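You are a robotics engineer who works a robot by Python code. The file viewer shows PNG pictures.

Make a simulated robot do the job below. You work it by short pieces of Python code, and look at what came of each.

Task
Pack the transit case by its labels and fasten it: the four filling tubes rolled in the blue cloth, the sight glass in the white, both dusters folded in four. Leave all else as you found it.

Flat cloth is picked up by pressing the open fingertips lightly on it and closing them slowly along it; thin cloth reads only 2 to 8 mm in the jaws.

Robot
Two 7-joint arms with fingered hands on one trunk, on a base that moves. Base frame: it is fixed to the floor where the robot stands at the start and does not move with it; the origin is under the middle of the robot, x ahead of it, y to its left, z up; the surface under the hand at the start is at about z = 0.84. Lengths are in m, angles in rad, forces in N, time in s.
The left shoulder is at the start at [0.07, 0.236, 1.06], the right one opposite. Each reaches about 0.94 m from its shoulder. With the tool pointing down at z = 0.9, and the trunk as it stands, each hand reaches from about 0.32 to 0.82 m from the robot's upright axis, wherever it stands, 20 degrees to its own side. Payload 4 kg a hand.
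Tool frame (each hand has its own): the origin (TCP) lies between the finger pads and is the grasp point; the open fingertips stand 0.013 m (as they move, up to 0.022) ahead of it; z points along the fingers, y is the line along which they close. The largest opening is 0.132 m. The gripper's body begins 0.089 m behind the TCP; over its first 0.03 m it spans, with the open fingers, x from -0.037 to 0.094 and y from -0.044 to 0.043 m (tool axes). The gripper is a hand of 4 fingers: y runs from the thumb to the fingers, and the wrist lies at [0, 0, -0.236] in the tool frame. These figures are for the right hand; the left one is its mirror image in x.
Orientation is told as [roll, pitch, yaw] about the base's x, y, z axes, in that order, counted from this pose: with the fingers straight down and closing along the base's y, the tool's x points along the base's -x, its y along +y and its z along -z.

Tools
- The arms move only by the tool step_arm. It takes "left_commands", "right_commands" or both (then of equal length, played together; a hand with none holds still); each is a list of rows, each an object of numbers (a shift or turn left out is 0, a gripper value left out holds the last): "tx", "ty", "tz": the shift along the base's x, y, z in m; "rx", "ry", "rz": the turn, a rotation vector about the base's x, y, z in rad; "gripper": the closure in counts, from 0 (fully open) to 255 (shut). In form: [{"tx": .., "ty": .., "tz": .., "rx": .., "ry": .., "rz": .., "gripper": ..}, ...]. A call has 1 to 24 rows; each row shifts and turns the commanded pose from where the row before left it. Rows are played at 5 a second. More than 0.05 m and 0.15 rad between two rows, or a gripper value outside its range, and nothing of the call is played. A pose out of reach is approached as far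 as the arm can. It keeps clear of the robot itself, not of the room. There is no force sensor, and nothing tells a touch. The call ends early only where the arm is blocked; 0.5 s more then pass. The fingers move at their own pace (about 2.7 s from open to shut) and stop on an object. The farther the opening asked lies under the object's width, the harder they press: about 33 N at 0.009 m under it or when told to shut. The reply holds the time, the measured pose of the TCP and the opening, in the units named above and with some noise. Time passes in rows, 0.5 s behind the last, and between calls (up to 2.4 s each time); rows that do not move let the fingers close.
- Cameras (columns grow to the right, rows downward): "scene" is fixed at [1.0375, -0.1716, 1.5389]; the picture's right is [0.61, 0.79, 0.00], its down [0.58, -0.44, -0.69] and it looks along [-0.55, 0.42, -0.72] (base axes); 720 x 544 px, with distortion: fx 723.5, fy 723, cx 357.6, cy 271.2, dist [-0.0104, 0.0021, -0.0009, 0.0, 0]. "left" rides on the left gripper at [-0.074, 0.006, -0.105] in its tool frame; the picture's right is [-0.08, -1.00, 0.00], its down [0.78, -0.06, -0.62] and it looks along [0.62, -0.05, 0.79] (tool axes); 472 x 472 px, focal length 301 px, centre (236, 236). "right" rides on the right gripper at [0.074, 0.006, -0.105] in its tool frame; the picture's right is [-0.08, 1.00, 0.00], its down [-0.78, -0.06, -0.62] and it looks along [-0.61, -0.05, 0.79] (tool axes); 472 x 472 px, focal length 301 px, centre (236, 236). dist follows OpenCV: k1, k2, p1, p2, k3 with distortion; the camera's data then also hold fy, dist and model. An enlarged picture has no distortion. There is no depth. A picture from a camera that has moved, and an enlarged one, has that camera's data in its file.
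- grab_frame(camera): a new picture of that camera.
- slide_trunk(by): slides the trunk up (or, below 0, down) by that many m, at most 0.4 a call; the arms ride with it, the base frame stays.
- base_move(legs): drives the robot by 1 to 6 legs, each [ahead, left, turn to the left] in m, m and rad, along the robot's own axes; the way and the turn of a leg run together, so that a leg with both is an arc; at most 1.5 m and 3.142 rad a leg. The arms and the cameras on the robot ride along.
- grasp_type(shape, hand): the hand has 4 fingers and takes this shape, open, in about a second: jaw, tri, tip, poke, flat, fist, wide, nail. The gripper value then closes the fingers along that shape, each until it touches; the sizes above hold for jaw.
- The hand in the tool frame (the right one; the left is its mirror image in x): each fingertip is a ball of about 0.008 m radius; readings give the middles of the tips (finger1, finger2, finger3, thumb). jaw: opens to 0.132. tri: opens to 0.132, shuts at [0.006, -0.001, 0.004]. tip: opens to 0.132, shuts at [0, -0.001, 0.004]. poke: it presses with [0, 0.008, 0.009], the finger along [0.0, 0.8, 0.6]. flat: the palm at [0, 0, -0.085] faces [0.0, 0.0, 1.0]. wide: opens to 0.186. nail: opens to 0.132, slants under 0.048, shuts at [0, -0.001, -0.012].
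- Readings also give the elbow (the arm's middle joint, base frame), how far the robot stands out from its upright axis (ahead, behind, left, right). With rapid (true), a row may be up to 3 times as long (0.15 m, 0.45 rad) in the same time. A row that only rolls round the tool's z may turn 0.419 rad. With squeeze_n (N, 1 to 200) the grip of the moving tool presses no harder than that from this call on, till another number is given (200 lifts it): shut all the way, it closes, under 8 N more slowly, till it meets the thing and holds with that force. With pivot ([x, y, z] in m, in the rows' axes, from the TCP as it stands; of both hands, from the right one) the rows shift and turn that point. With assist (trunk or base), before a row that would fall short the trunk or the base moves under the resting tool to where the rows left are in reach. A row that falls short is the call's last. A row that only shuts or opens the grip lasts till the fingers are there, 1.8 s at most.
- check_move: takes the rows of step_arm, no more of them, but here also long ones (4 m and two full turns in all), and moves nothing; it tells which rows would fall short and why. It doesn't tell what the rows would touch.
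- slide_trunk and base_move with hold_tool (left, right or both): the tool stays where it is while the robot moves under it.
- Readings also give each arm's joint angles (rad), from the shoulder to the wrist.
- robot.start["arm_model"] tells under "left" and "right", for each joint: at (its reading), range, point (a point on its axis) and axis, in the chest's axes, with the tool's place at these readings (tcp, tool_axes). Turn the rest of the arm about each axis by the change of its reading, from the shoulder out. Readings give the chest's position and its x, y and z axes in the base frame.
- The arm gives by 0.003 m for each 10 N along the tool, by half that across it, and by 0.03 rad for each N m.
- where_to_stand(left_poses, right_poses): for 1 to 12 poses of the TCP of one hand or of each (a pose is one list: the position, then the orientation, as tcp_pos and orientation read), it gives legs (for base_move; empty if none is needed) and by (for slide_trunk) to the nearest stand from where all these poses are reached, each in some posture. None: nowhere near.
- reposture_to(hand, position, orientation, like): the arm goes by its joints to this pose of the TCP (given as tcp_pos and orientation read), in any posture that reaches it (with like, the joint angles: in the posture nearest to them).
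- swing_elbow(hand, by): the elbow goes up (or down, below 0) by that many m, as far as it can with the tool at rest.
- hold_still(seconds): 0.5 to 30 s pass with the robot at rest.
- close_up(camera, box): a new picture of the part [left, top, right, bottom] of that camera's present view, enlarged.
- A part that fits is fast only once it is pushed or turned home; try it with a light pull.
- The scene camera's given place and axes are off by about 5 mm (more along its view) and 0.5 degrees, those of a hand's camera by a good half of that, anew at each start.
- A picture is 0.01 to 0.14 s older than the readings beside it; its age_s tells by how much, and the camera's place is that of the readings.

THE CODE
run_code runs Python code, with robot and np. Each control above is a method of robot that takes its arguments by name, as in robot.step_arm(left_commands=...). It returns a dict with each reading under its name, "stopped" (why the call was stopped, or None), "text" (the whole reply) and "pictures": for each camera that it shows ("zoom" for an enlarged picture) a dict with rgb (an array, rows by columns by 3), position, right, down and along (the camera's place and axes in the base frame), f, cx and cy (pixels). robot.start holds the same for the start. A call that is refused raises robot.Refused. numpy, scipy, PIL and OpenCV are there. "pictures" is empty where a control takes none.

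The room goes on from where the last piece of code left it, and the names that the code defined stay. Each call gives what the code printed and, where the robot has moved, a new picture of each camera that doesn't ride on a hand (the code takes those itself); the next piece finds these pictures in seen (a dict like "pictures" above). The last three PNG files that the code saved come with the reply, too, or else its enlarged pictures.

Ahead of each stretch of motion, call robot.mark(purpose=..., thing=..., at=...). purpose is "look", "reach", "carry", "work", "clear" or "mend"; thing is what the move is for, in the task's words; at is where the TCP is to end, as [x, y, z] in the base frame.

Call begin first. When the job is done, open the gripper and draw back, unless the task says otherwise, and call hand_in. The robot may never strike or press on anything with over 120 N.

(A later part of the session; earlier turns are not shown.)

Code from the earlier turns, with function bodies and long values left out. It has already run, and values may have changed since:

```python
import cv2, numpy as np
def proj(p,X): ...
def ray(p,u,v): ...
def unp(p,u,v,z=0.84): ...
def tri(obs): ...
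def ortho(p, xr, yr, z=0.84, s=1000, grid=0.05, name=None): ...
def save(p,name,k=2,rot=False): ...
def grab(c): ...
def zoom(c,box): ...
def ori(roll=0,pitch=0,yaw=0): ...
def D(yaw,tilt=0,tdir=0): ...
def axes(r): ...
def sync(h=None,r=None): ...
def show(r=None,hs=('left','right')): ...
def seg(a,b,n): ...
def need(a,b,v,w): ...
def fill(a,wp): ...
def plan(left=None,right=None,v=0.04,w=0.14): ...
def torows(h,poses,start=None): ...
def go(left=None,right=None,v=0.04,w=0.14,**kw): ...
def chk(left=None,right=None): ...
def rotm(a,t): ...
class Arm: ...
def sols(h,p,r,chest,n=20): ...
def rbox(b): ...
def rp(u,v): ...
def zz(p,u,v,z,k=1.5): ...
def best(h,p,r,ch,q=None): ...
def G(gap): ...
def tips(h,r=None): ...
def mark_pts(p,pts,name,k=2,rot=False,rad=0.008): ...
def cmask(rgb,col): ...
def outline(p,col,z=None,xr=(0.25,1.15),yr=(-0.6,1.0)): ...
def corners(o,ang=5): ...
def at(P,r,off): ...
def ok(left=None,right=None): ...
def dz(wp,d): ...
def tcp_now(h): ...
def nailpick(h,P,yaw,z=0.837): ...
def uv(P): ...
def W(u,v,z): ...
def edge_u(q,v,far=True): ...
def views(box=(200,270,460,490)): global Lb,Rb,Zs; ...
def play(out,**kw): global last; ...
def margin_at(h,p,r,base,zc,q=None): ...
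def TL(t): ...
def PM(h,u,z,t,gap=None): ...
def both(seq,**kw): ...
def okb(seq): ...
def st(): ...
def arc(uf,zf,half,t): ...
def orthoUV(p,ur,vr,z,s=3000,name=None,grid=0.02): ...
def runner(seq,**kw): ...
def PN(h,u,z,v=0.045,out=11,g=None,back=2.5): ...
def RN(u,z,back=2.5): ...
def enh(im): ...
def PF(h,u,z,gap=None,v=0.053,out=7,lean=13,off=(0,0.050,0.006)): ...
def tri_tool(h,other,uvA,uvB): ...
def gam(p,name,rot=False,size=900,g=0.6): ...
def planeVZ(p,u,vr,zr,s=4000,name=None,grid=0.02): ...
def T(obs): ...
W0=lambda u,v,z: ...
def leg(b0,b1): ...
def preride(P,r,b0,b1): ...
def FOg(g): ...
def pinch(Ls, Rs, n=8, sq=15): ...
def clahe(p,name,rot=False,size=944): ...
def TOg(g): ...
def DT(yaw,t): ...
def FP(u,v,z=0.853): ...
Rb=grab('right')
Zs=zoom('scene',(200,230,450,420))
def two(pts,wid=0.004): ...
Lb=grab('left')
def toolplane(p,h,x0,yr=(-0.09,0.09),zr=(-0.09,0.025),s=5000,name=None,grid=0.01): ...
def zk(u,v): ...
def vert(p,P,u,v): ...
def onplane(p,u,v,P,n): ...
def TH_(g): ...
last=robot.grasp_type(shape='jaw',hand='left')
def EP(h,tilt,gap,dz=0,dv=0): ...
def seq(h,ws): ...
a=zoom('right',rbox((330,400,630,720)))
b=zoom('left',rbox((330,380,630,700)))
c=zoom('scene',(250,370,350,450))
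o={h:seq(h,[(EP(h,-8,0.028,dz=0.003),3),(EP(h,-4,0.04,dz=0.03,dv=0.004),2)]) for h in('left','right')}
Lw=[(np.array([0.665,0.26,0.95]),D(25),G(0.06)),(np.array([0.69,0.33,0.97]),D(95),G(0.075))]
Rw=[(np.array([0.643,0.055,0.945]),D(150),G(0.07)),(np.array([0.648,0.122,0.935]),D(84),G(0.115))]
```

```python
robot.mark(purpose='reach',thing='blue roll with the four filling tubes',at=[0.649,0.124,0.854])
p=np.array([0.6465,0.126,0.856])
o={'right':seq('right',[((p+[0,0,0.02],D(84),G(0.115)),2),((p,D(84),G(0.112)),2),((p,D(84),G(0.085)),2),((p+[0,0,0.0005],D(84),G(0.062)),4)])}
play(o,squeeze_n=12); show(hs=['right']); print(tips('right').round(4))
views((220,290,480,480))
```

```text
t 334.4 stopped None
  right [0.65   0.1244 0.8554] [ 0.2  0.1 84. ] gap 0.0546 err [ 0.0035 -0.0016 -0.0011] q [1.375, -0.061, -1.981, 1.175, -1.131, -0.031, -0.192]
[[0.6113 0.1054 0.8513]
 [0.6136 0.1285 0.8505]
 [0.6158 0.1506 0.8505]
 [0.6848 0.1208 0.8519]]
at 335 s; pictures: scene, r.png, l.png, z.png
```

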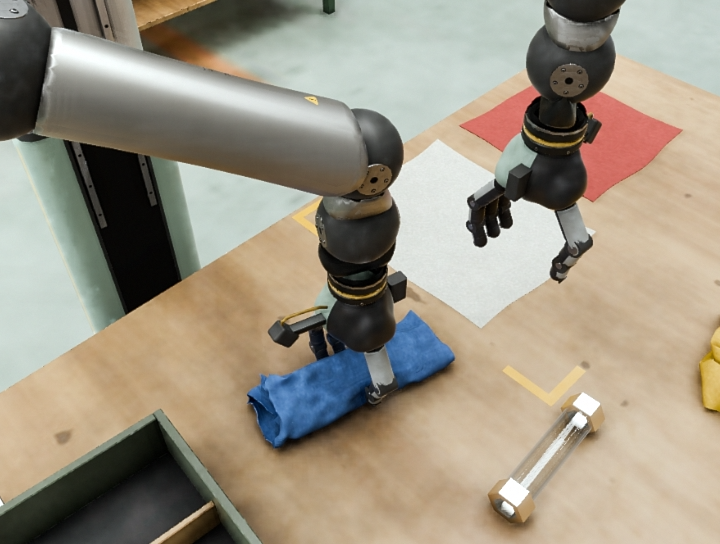

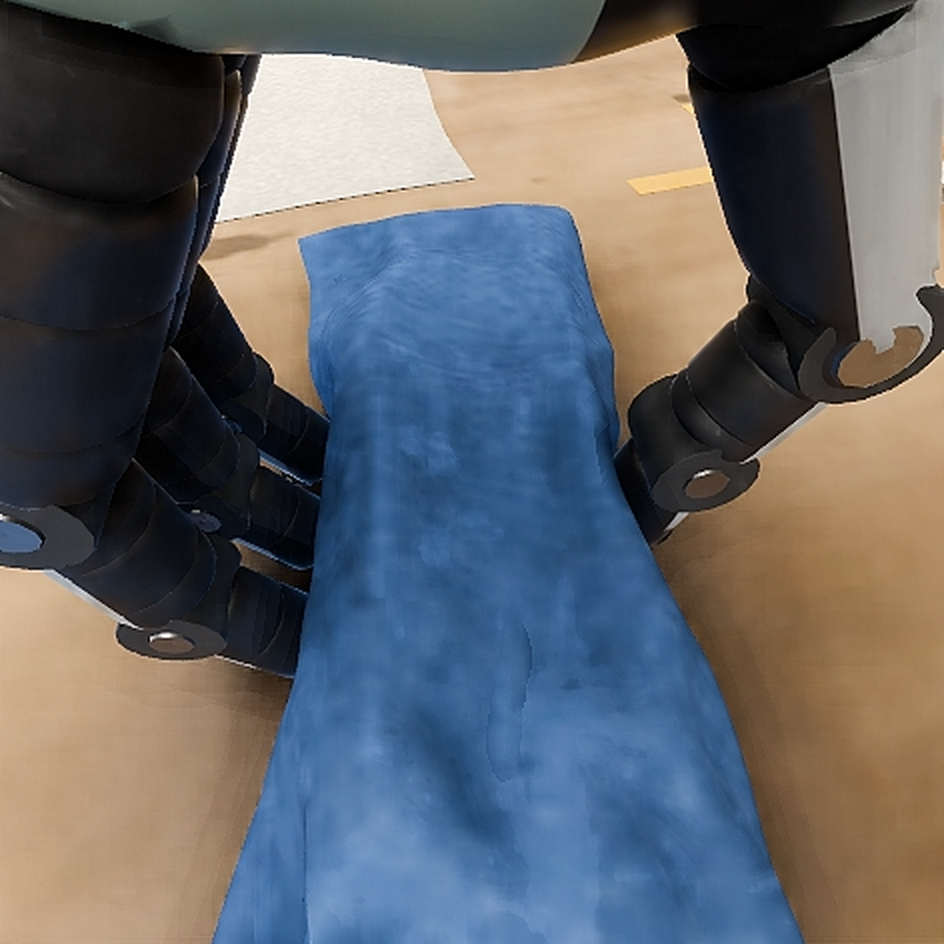

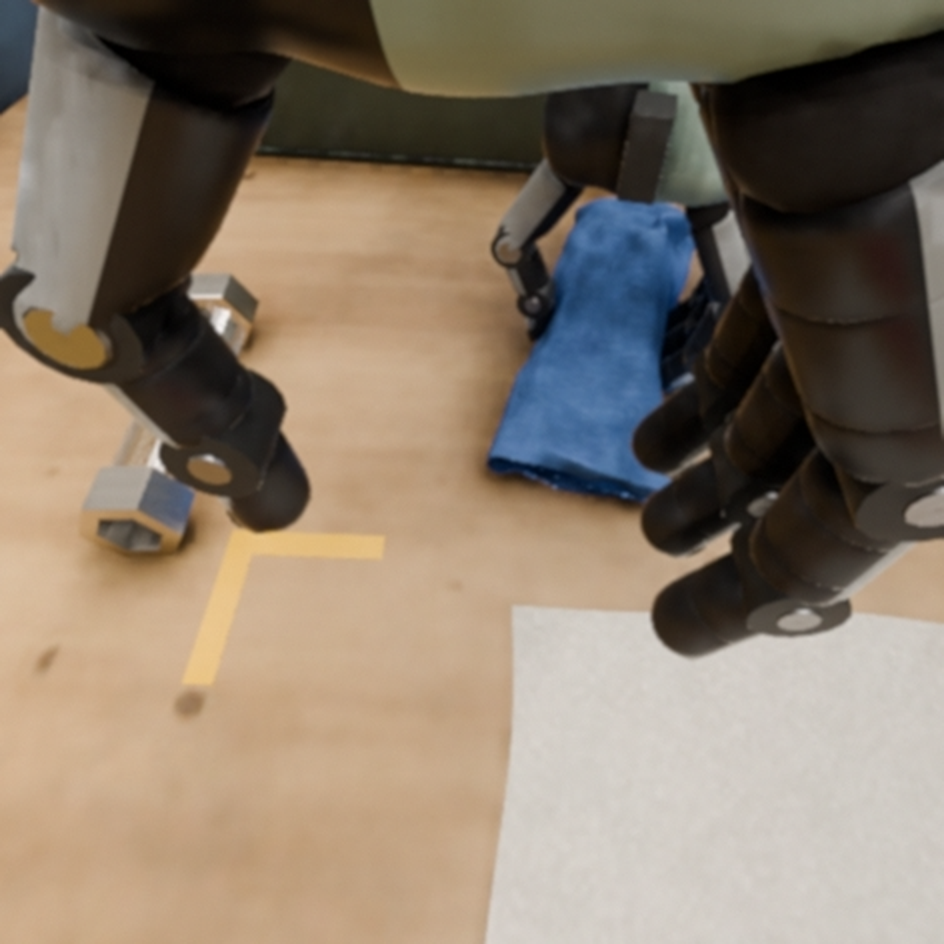

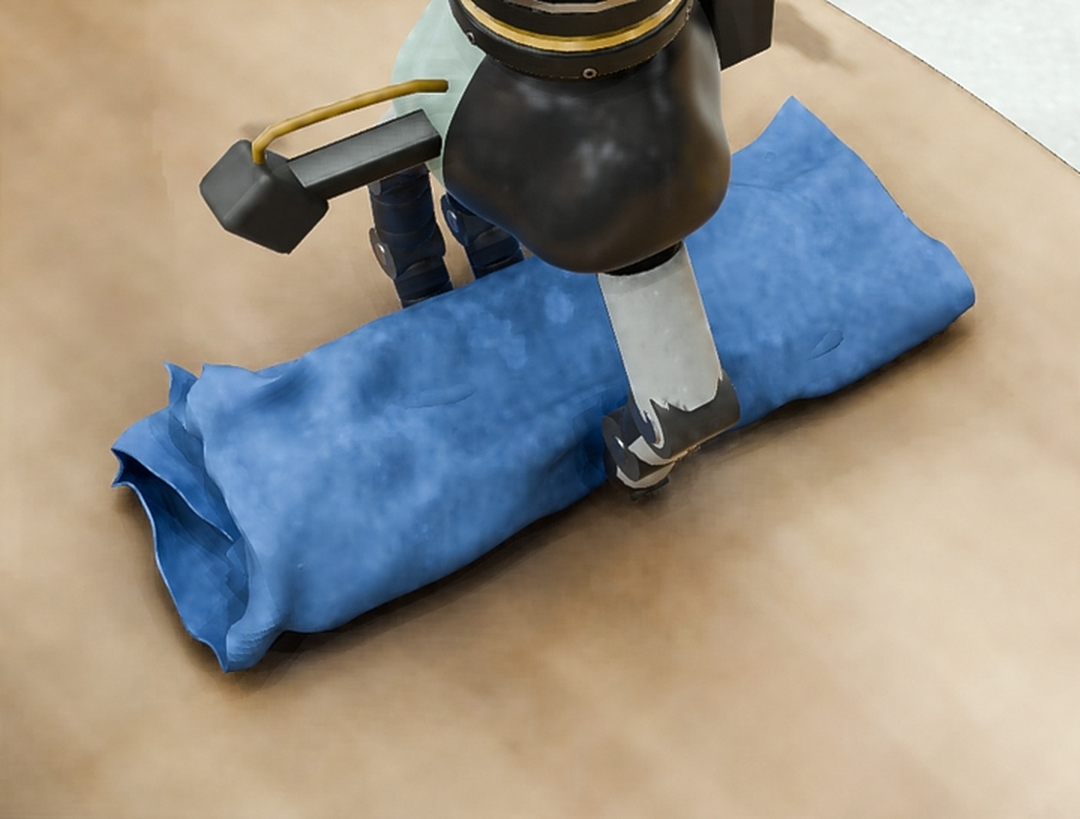

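```python
o={'right':seq('right',[((p+[0,0,-0.002],D(84),G(0.05)),2),((p+[0,0,-0.002],D(84),G(0.032)),3)])}
play(o,squeeze_n=12); show(hs=['right']); print(tips('right').round(4))
views((220,290,480,480))
a=zoom('left',rbox((440,170,740,520))); gam(a,'l.png',rot=True)
```

```text
t 336.3 stopped None
  right [0.6491 0.1249 0.8535] [ 0.2  0.  84. ] gap 0.053 err [ 0.0026 -0.0011 -0.0005] q [1.372, -0.061, -1.983, 1.173, -1.127, -0.033, -0.195]
[[0.611  0.1061 0.8491]
 [0.6138 0.1285 0.8488]
 [0.6166 0.1516 0.8486]
 [0.6839 0.1213 0.85  ]]
at 338 s; pictures: scene, r.png, z.png, l.png
```

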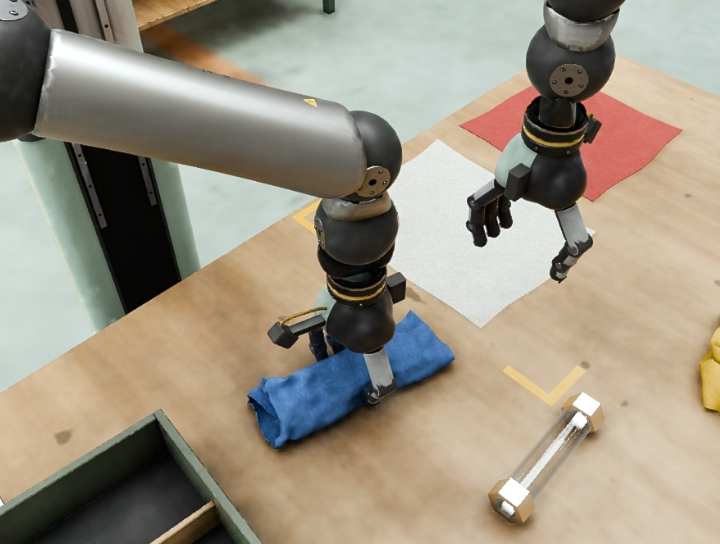

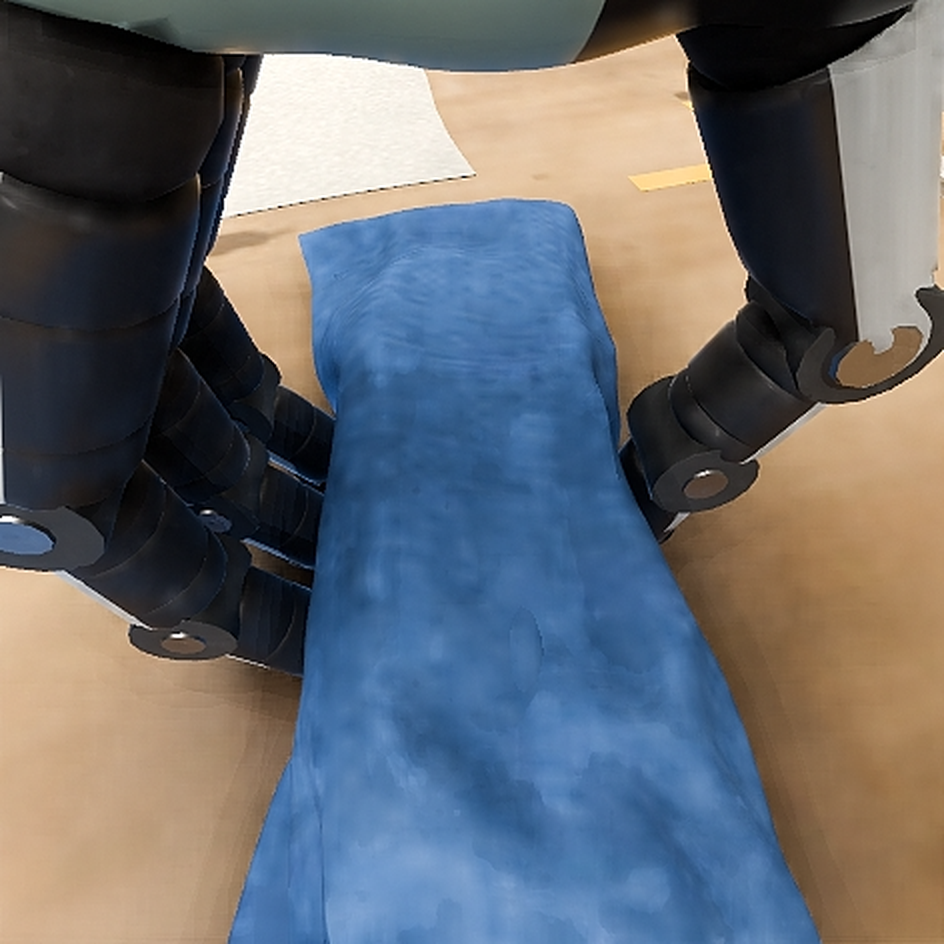

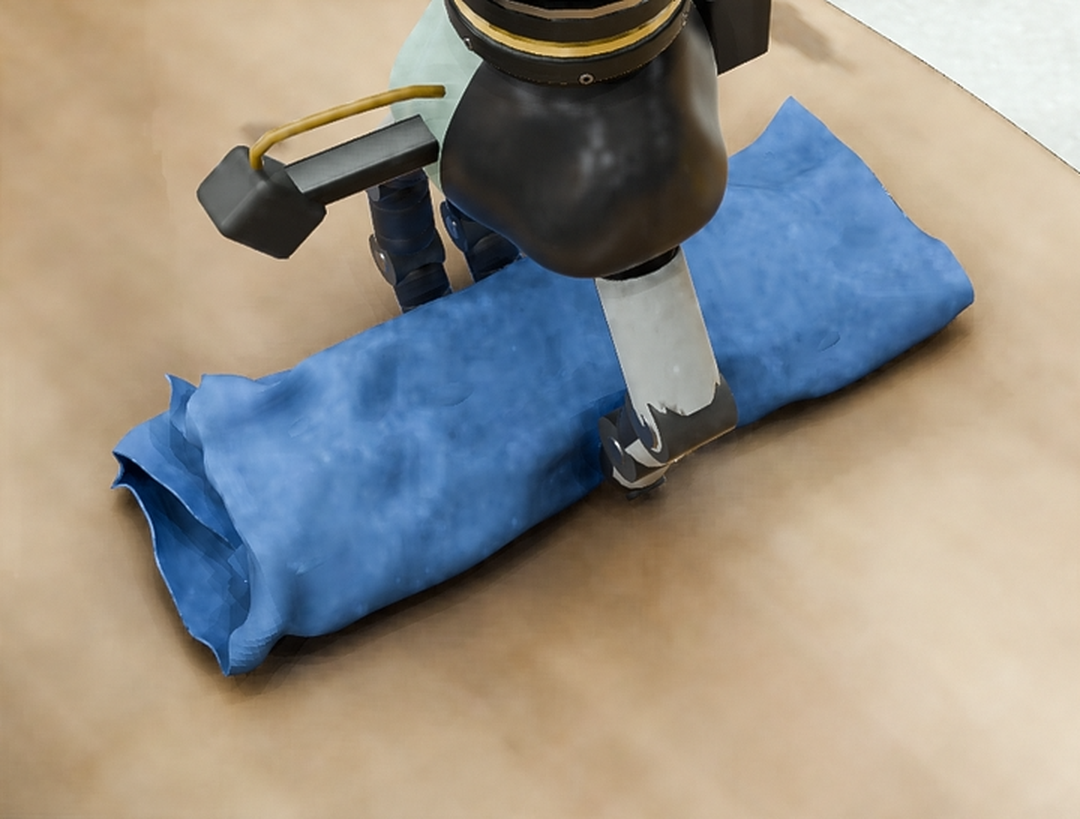

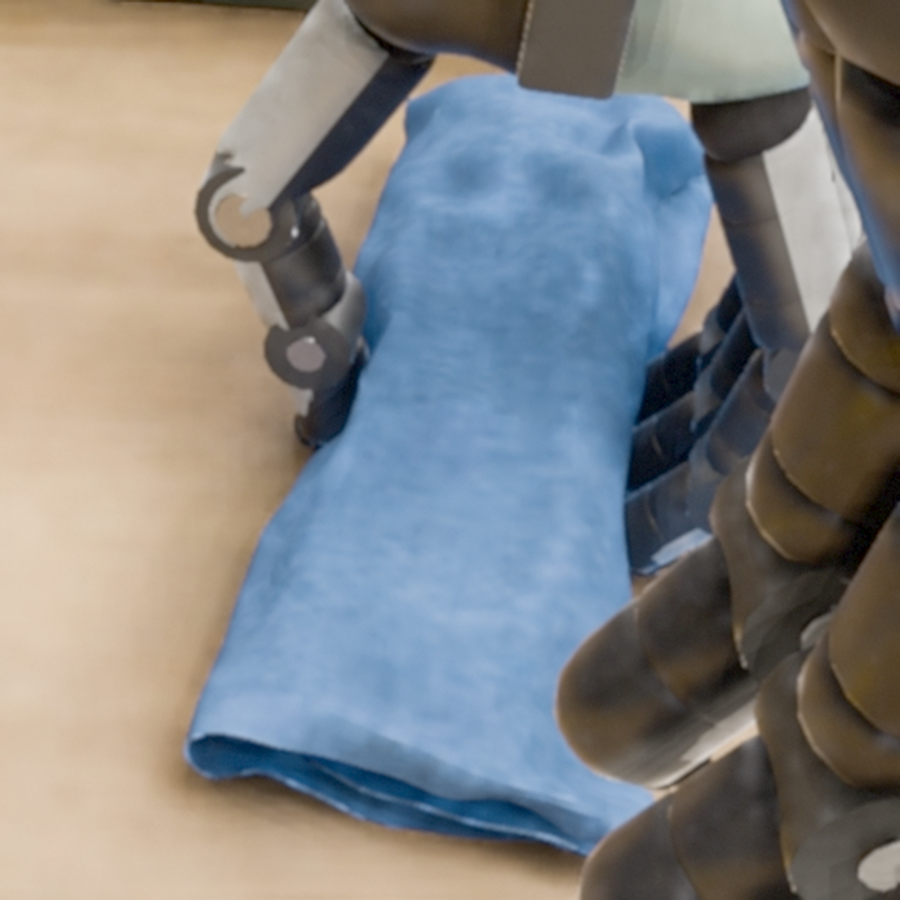

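```python
o={'right':seq('right',[((p+[0,0,-0.002],D(84),G(0.01)),2),((p+[0,0,-0.002],D(84),G(0.01)),2)])}
play(o,squeeze_n=25); show(hs=['right']); print(tips('right').round(4))
views((220,290,480,480))
a=zoom('left',rbox((440,170,740,520))); gam(a,'l.png',rot=True)
```

```text
t 340.9 stopped None
  right [0.6487 0.1245 0.8522] [ 0.2  0.2 84. ] gap 0.0301 err [ 0.0022 -0.0015 -0.0018] q [1.368, -0.061, -1.984, 1.169, -1.127, -0.033, -0.197]
[[0.6255 0.1033 0.8489]
 [0.6285 0.1264 0.8496]
 [0.6316 0.1493 0.8493]
 [0.6611 0.1224 0.8532]]
at 343 s; pictures: scene, r.png, z.png, l.png
```

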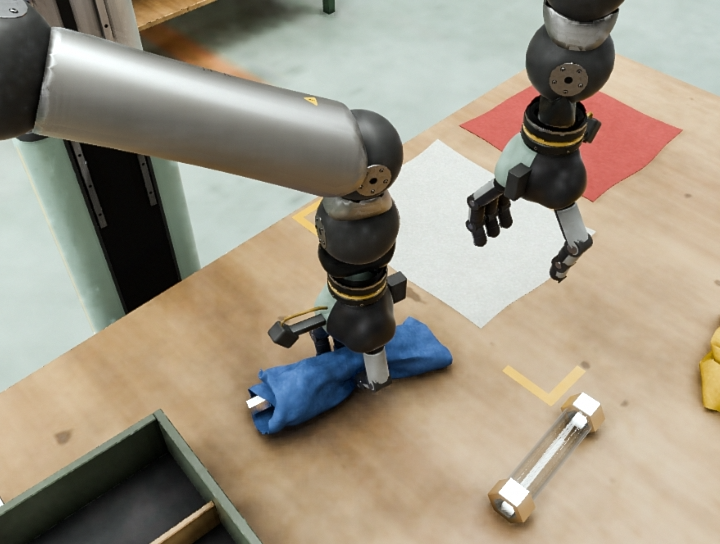

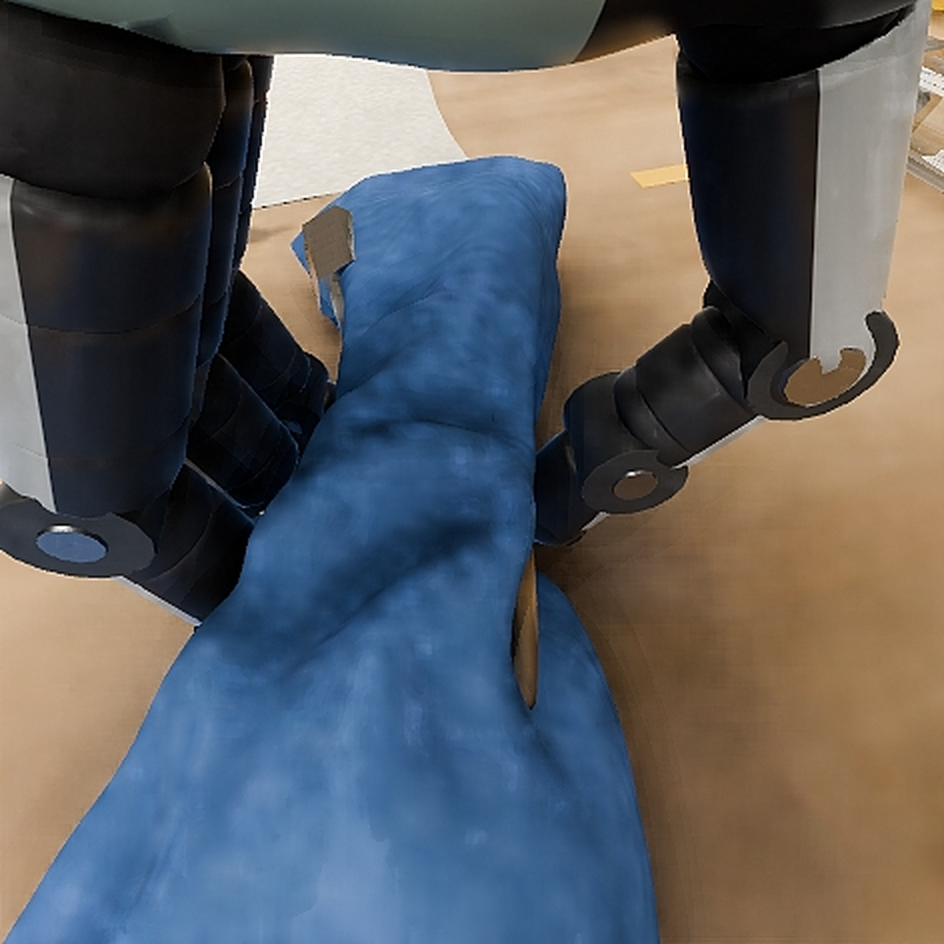

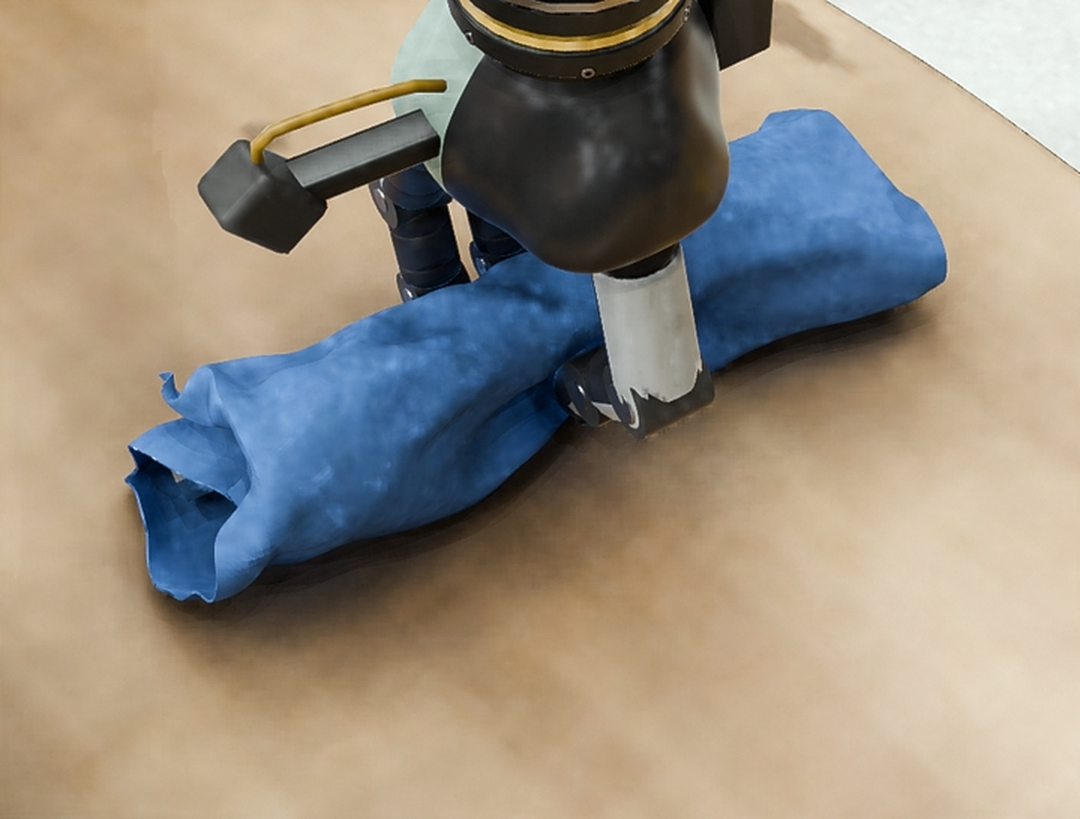

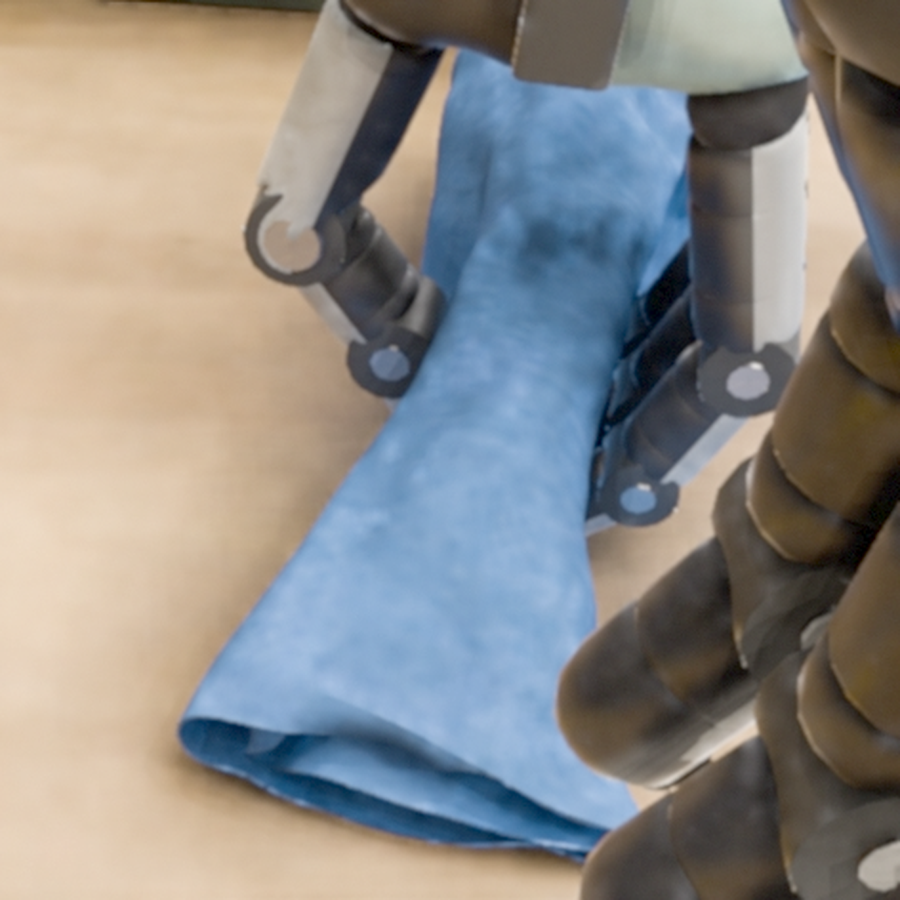

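```python
views((220,290,480,480))
a=zoom('left',rbox((440,170,740,520))); gam(a,'l.png',rot=True)
print(last['right_finger_gap'])
```

```text
0.0301
at 348 s; pictures: r.png, z.png, l.png
```

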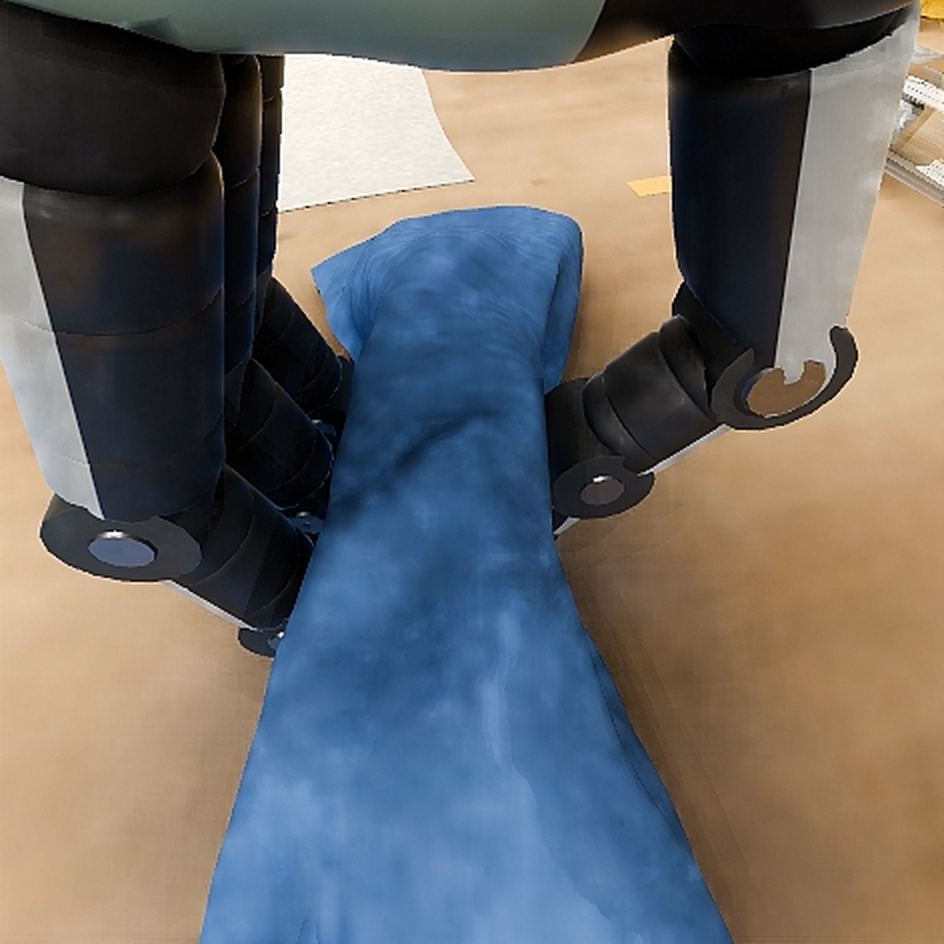

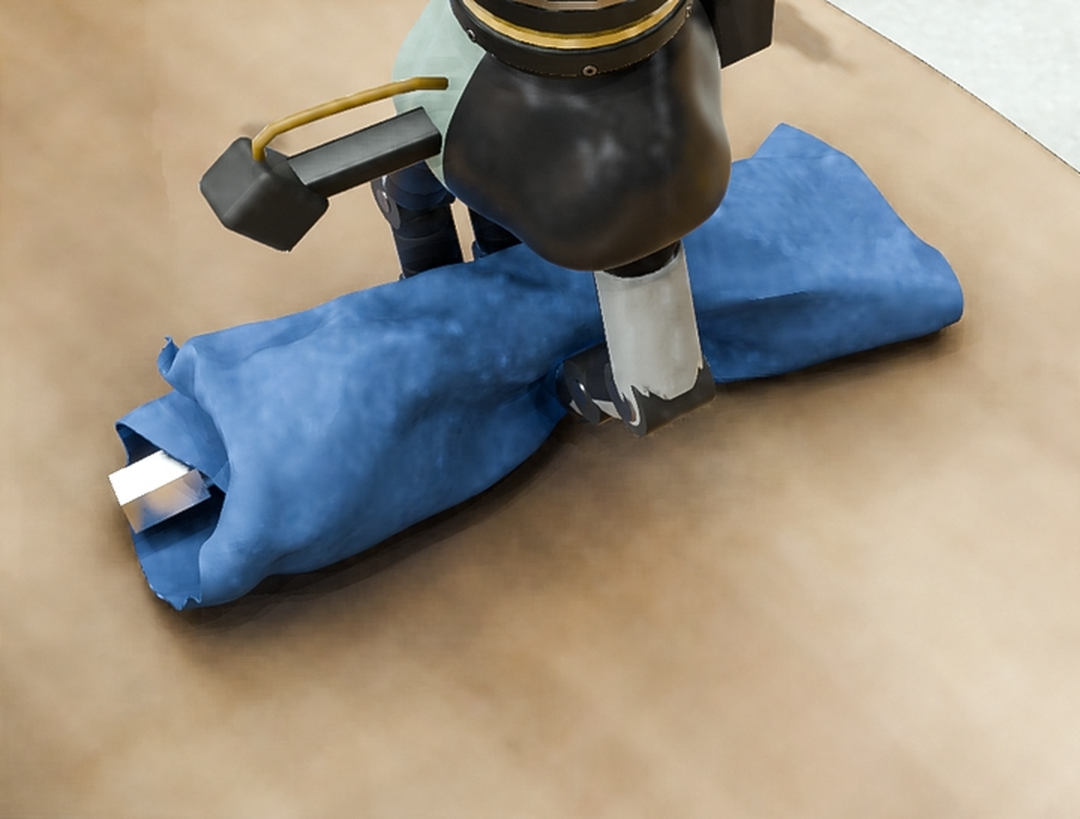

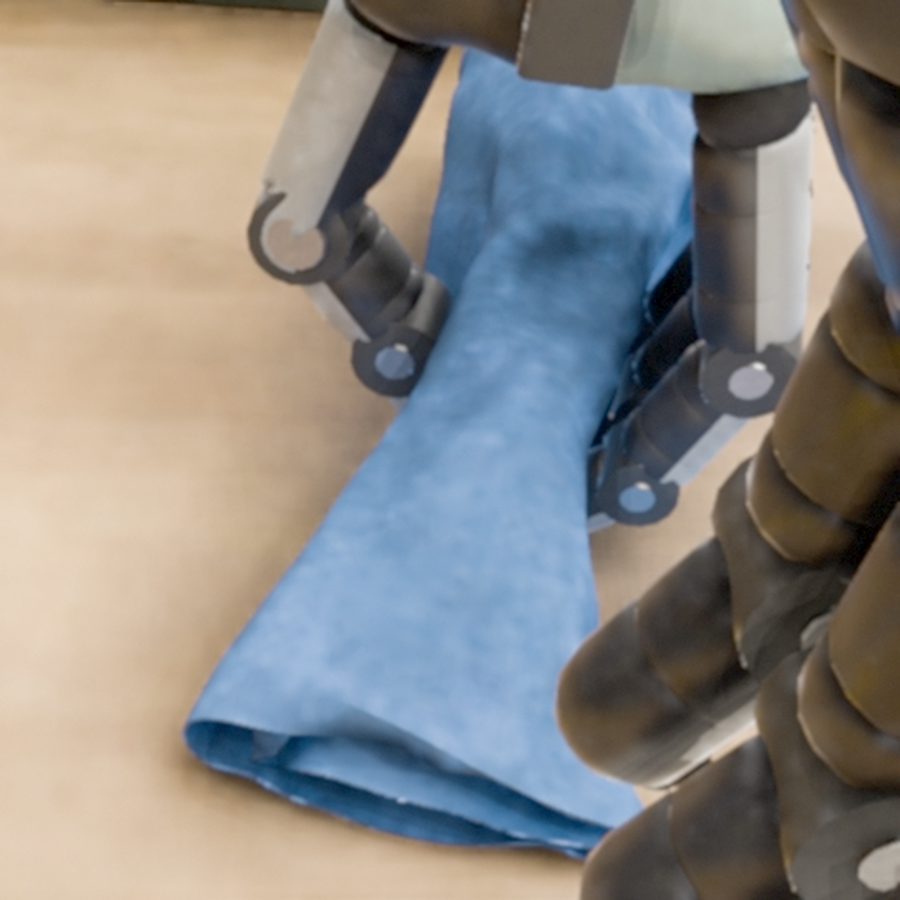

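```python
robot.mark(purpose='carry',thing='blue roll with the four filling tubes',at=[0.655,-0.27,0.89])
o={'right':seq('right',[((p+[0,0,0.025],D(84),G(0.01)),4)])}
play(o,squeeze_n=20); show(hs=['right']); print(tips('right').round(4))
views((220,270,480,480))
a=zoom('left',rbox((440,170,740,520))); gam(a,'l.png',rot=True)
```

```text
t 348.8 stopped None
  right [0.648  0.1239 0.879 ] [ 0.1  0.1 84. ] gap 0.0094 err [ 0.0015 -0.0021 -0.002 ] q [1.414, -0.037, -1.95, 1.237, -1.168, -0.031, -0.162]
[[0.6341 0.1022 0.8752]
 [0.6362 0.1254 0.8754]
 [0.6403 0.1474 0.875 ]
 [0.6547 0.1234 0.8774]]
at 350 s; pictures: scene, r.png, z.png, l.png
```

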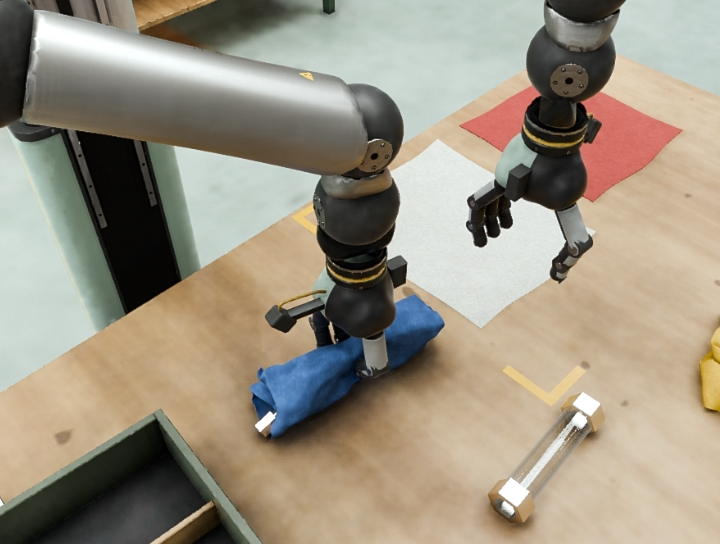

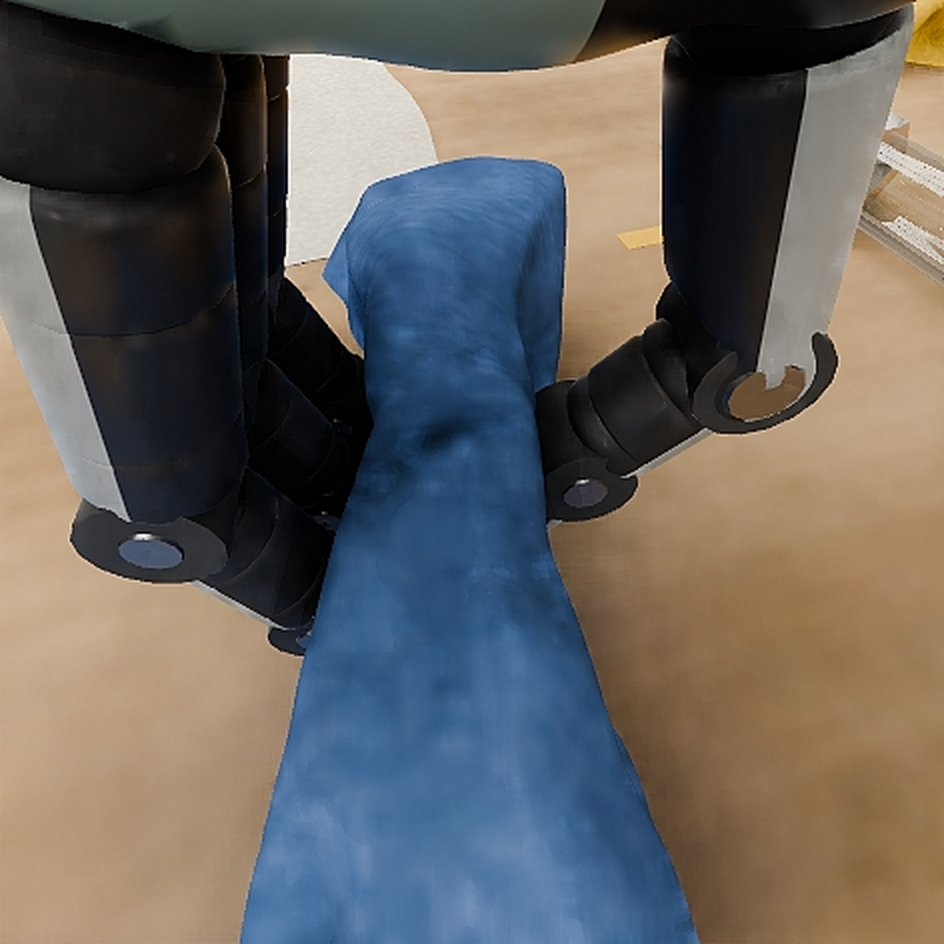

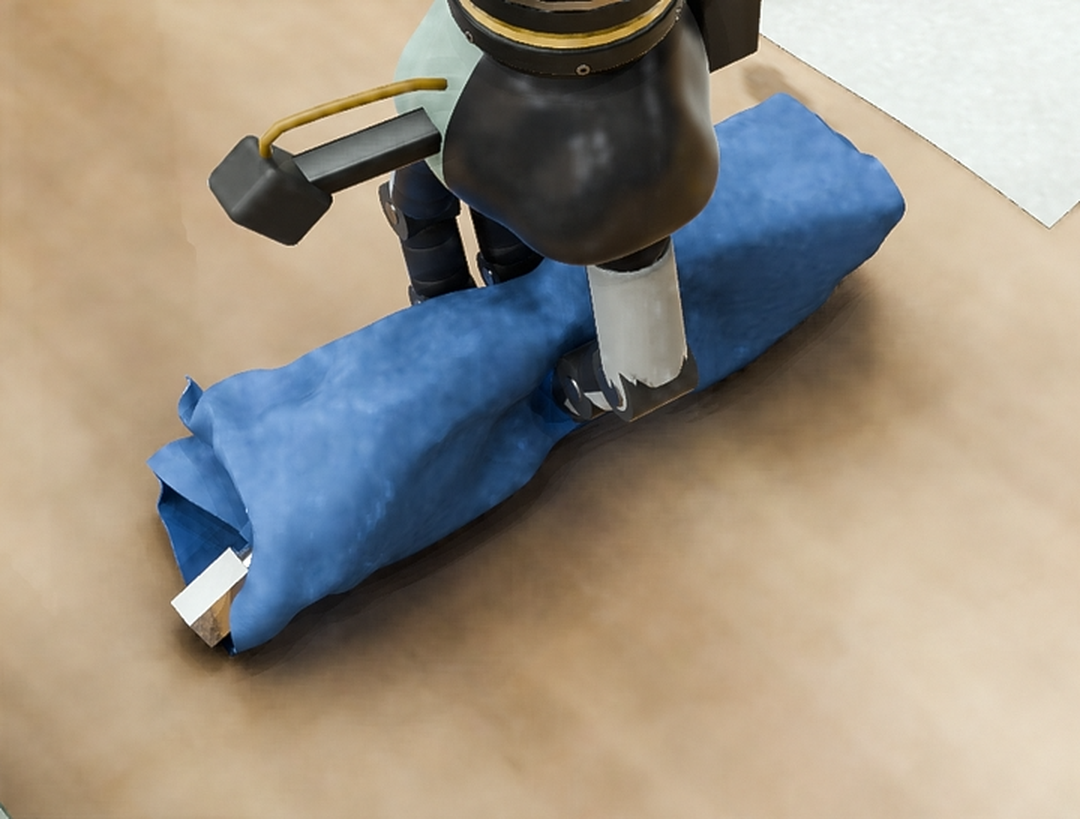

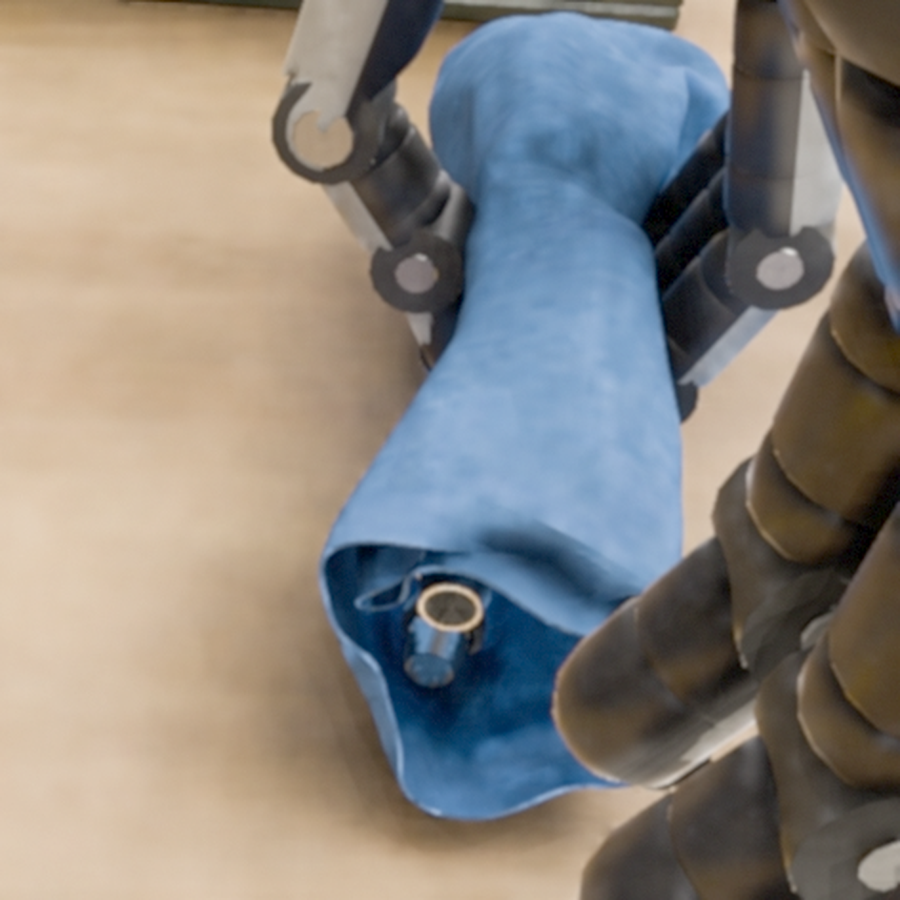

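```python
for z in (0.84,0.85,0.86): print(z, zz(Zs,213,645,z).round(4), zz(Zs,172,602,z+0.012).round(4), zz(Zs,232,548,z+0.02).round(4))
Z2=zoom('scene',(235,380,315,450)); gam(Z2,'z.png')
Lb=grab('left'); a=zoom('left',rbox((240,60,740,520))); gam(a,'l.png',rot=True)
print(unp(Lb,*rp(677,180),0.838), unp(Lb,*rp(260,155),0.838))
S=grab('scene'); save(S,'s.png',k=1.5)
```

```text
0.84 [0.6459 0.0011 0.84  ] [ 0.6341 -0.0036  0.852 ] [0.6341 0.0171 0.86  ]
0.85 [ 0.6515 -0.0013  0.85  ] [ 0.6399 -0.0061  0.862 ] [0.64   0.0143 0.87  ]
0.86 [ 0.6571 -0.0038  0.86  ] [ 0.6458 -0.0085  0.872 ] [0.646  0.0115 0.88  ]
[ 0.5955 -0.0984  0.838 ] [ 0.9412 -0.082   0.838 ]
at 352 s; pictures: z.png, l.png, s.png
```

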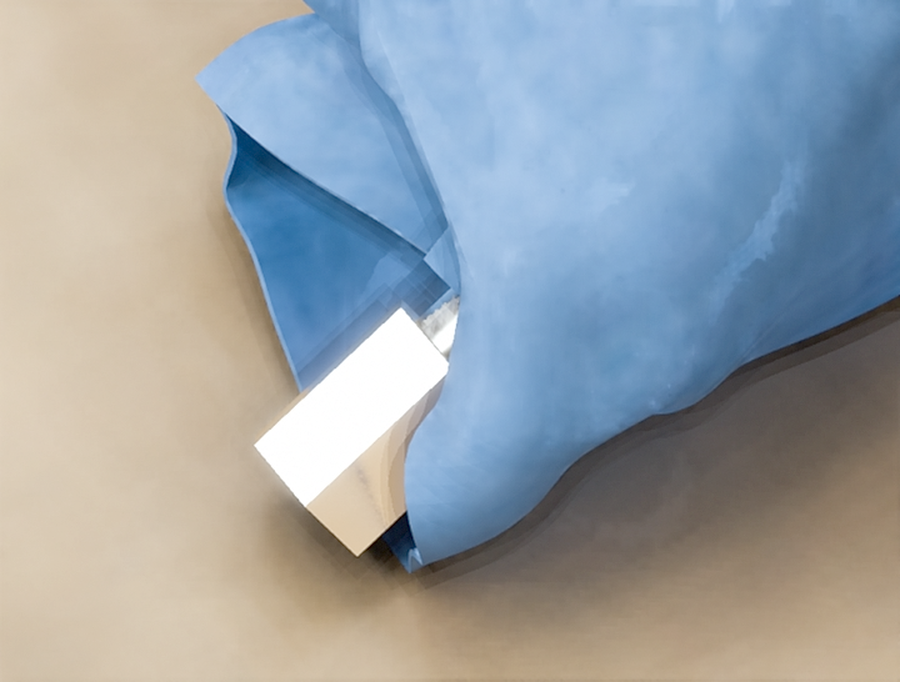

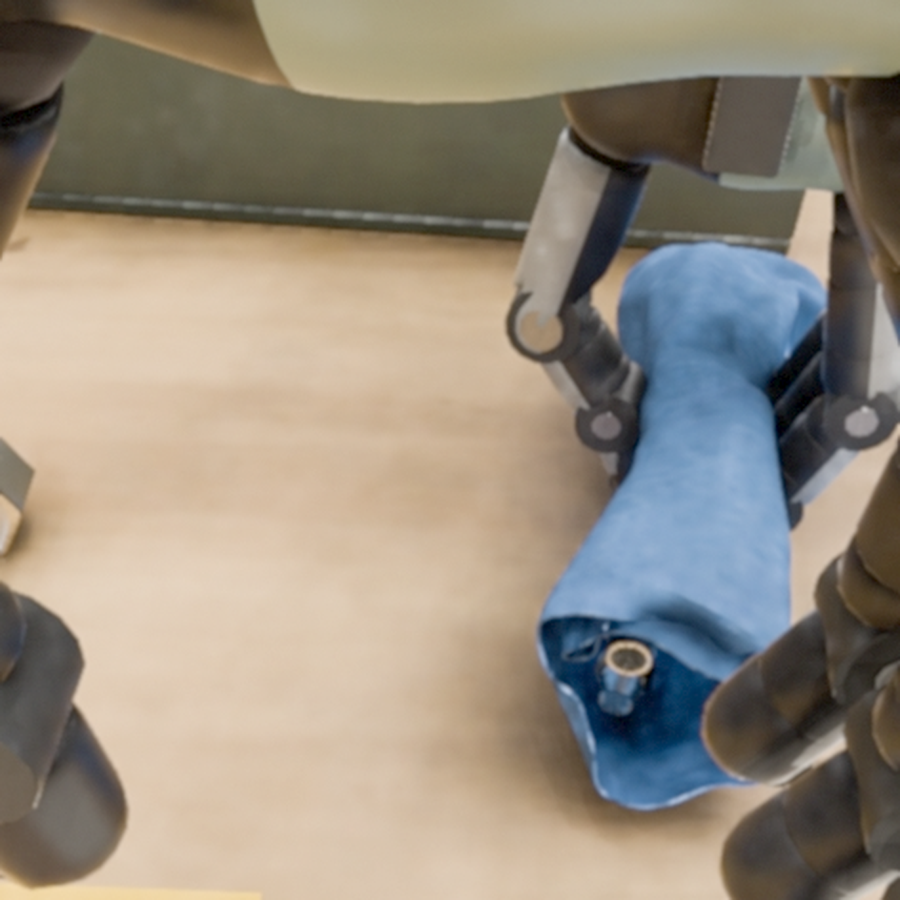

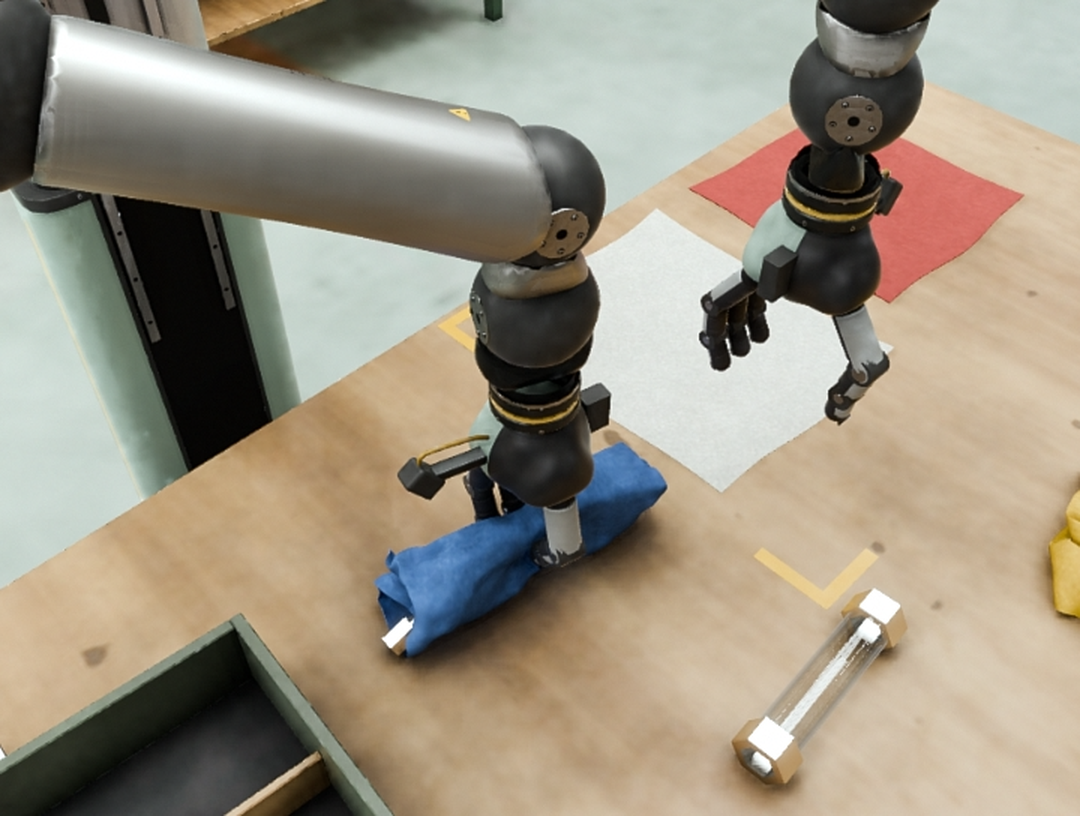

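```python
S0=robot.start['pictures']['scene']; save(S0,'s.png',k=1.6)
a=zoom('left',rbox((520,380,700,540))); gam(a,'l.png',rot=True,g=0.45)
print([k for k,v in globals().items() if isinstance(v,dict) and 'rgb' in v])
```

```text
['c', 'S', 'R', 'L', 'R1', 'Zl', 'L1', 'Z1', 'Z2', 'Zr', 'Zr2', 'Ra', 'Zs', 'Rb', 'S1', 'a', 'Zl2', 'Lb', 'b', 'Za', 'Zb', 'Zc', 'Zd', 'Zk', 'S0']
at 352 s; pictures: s.png, l.png
```

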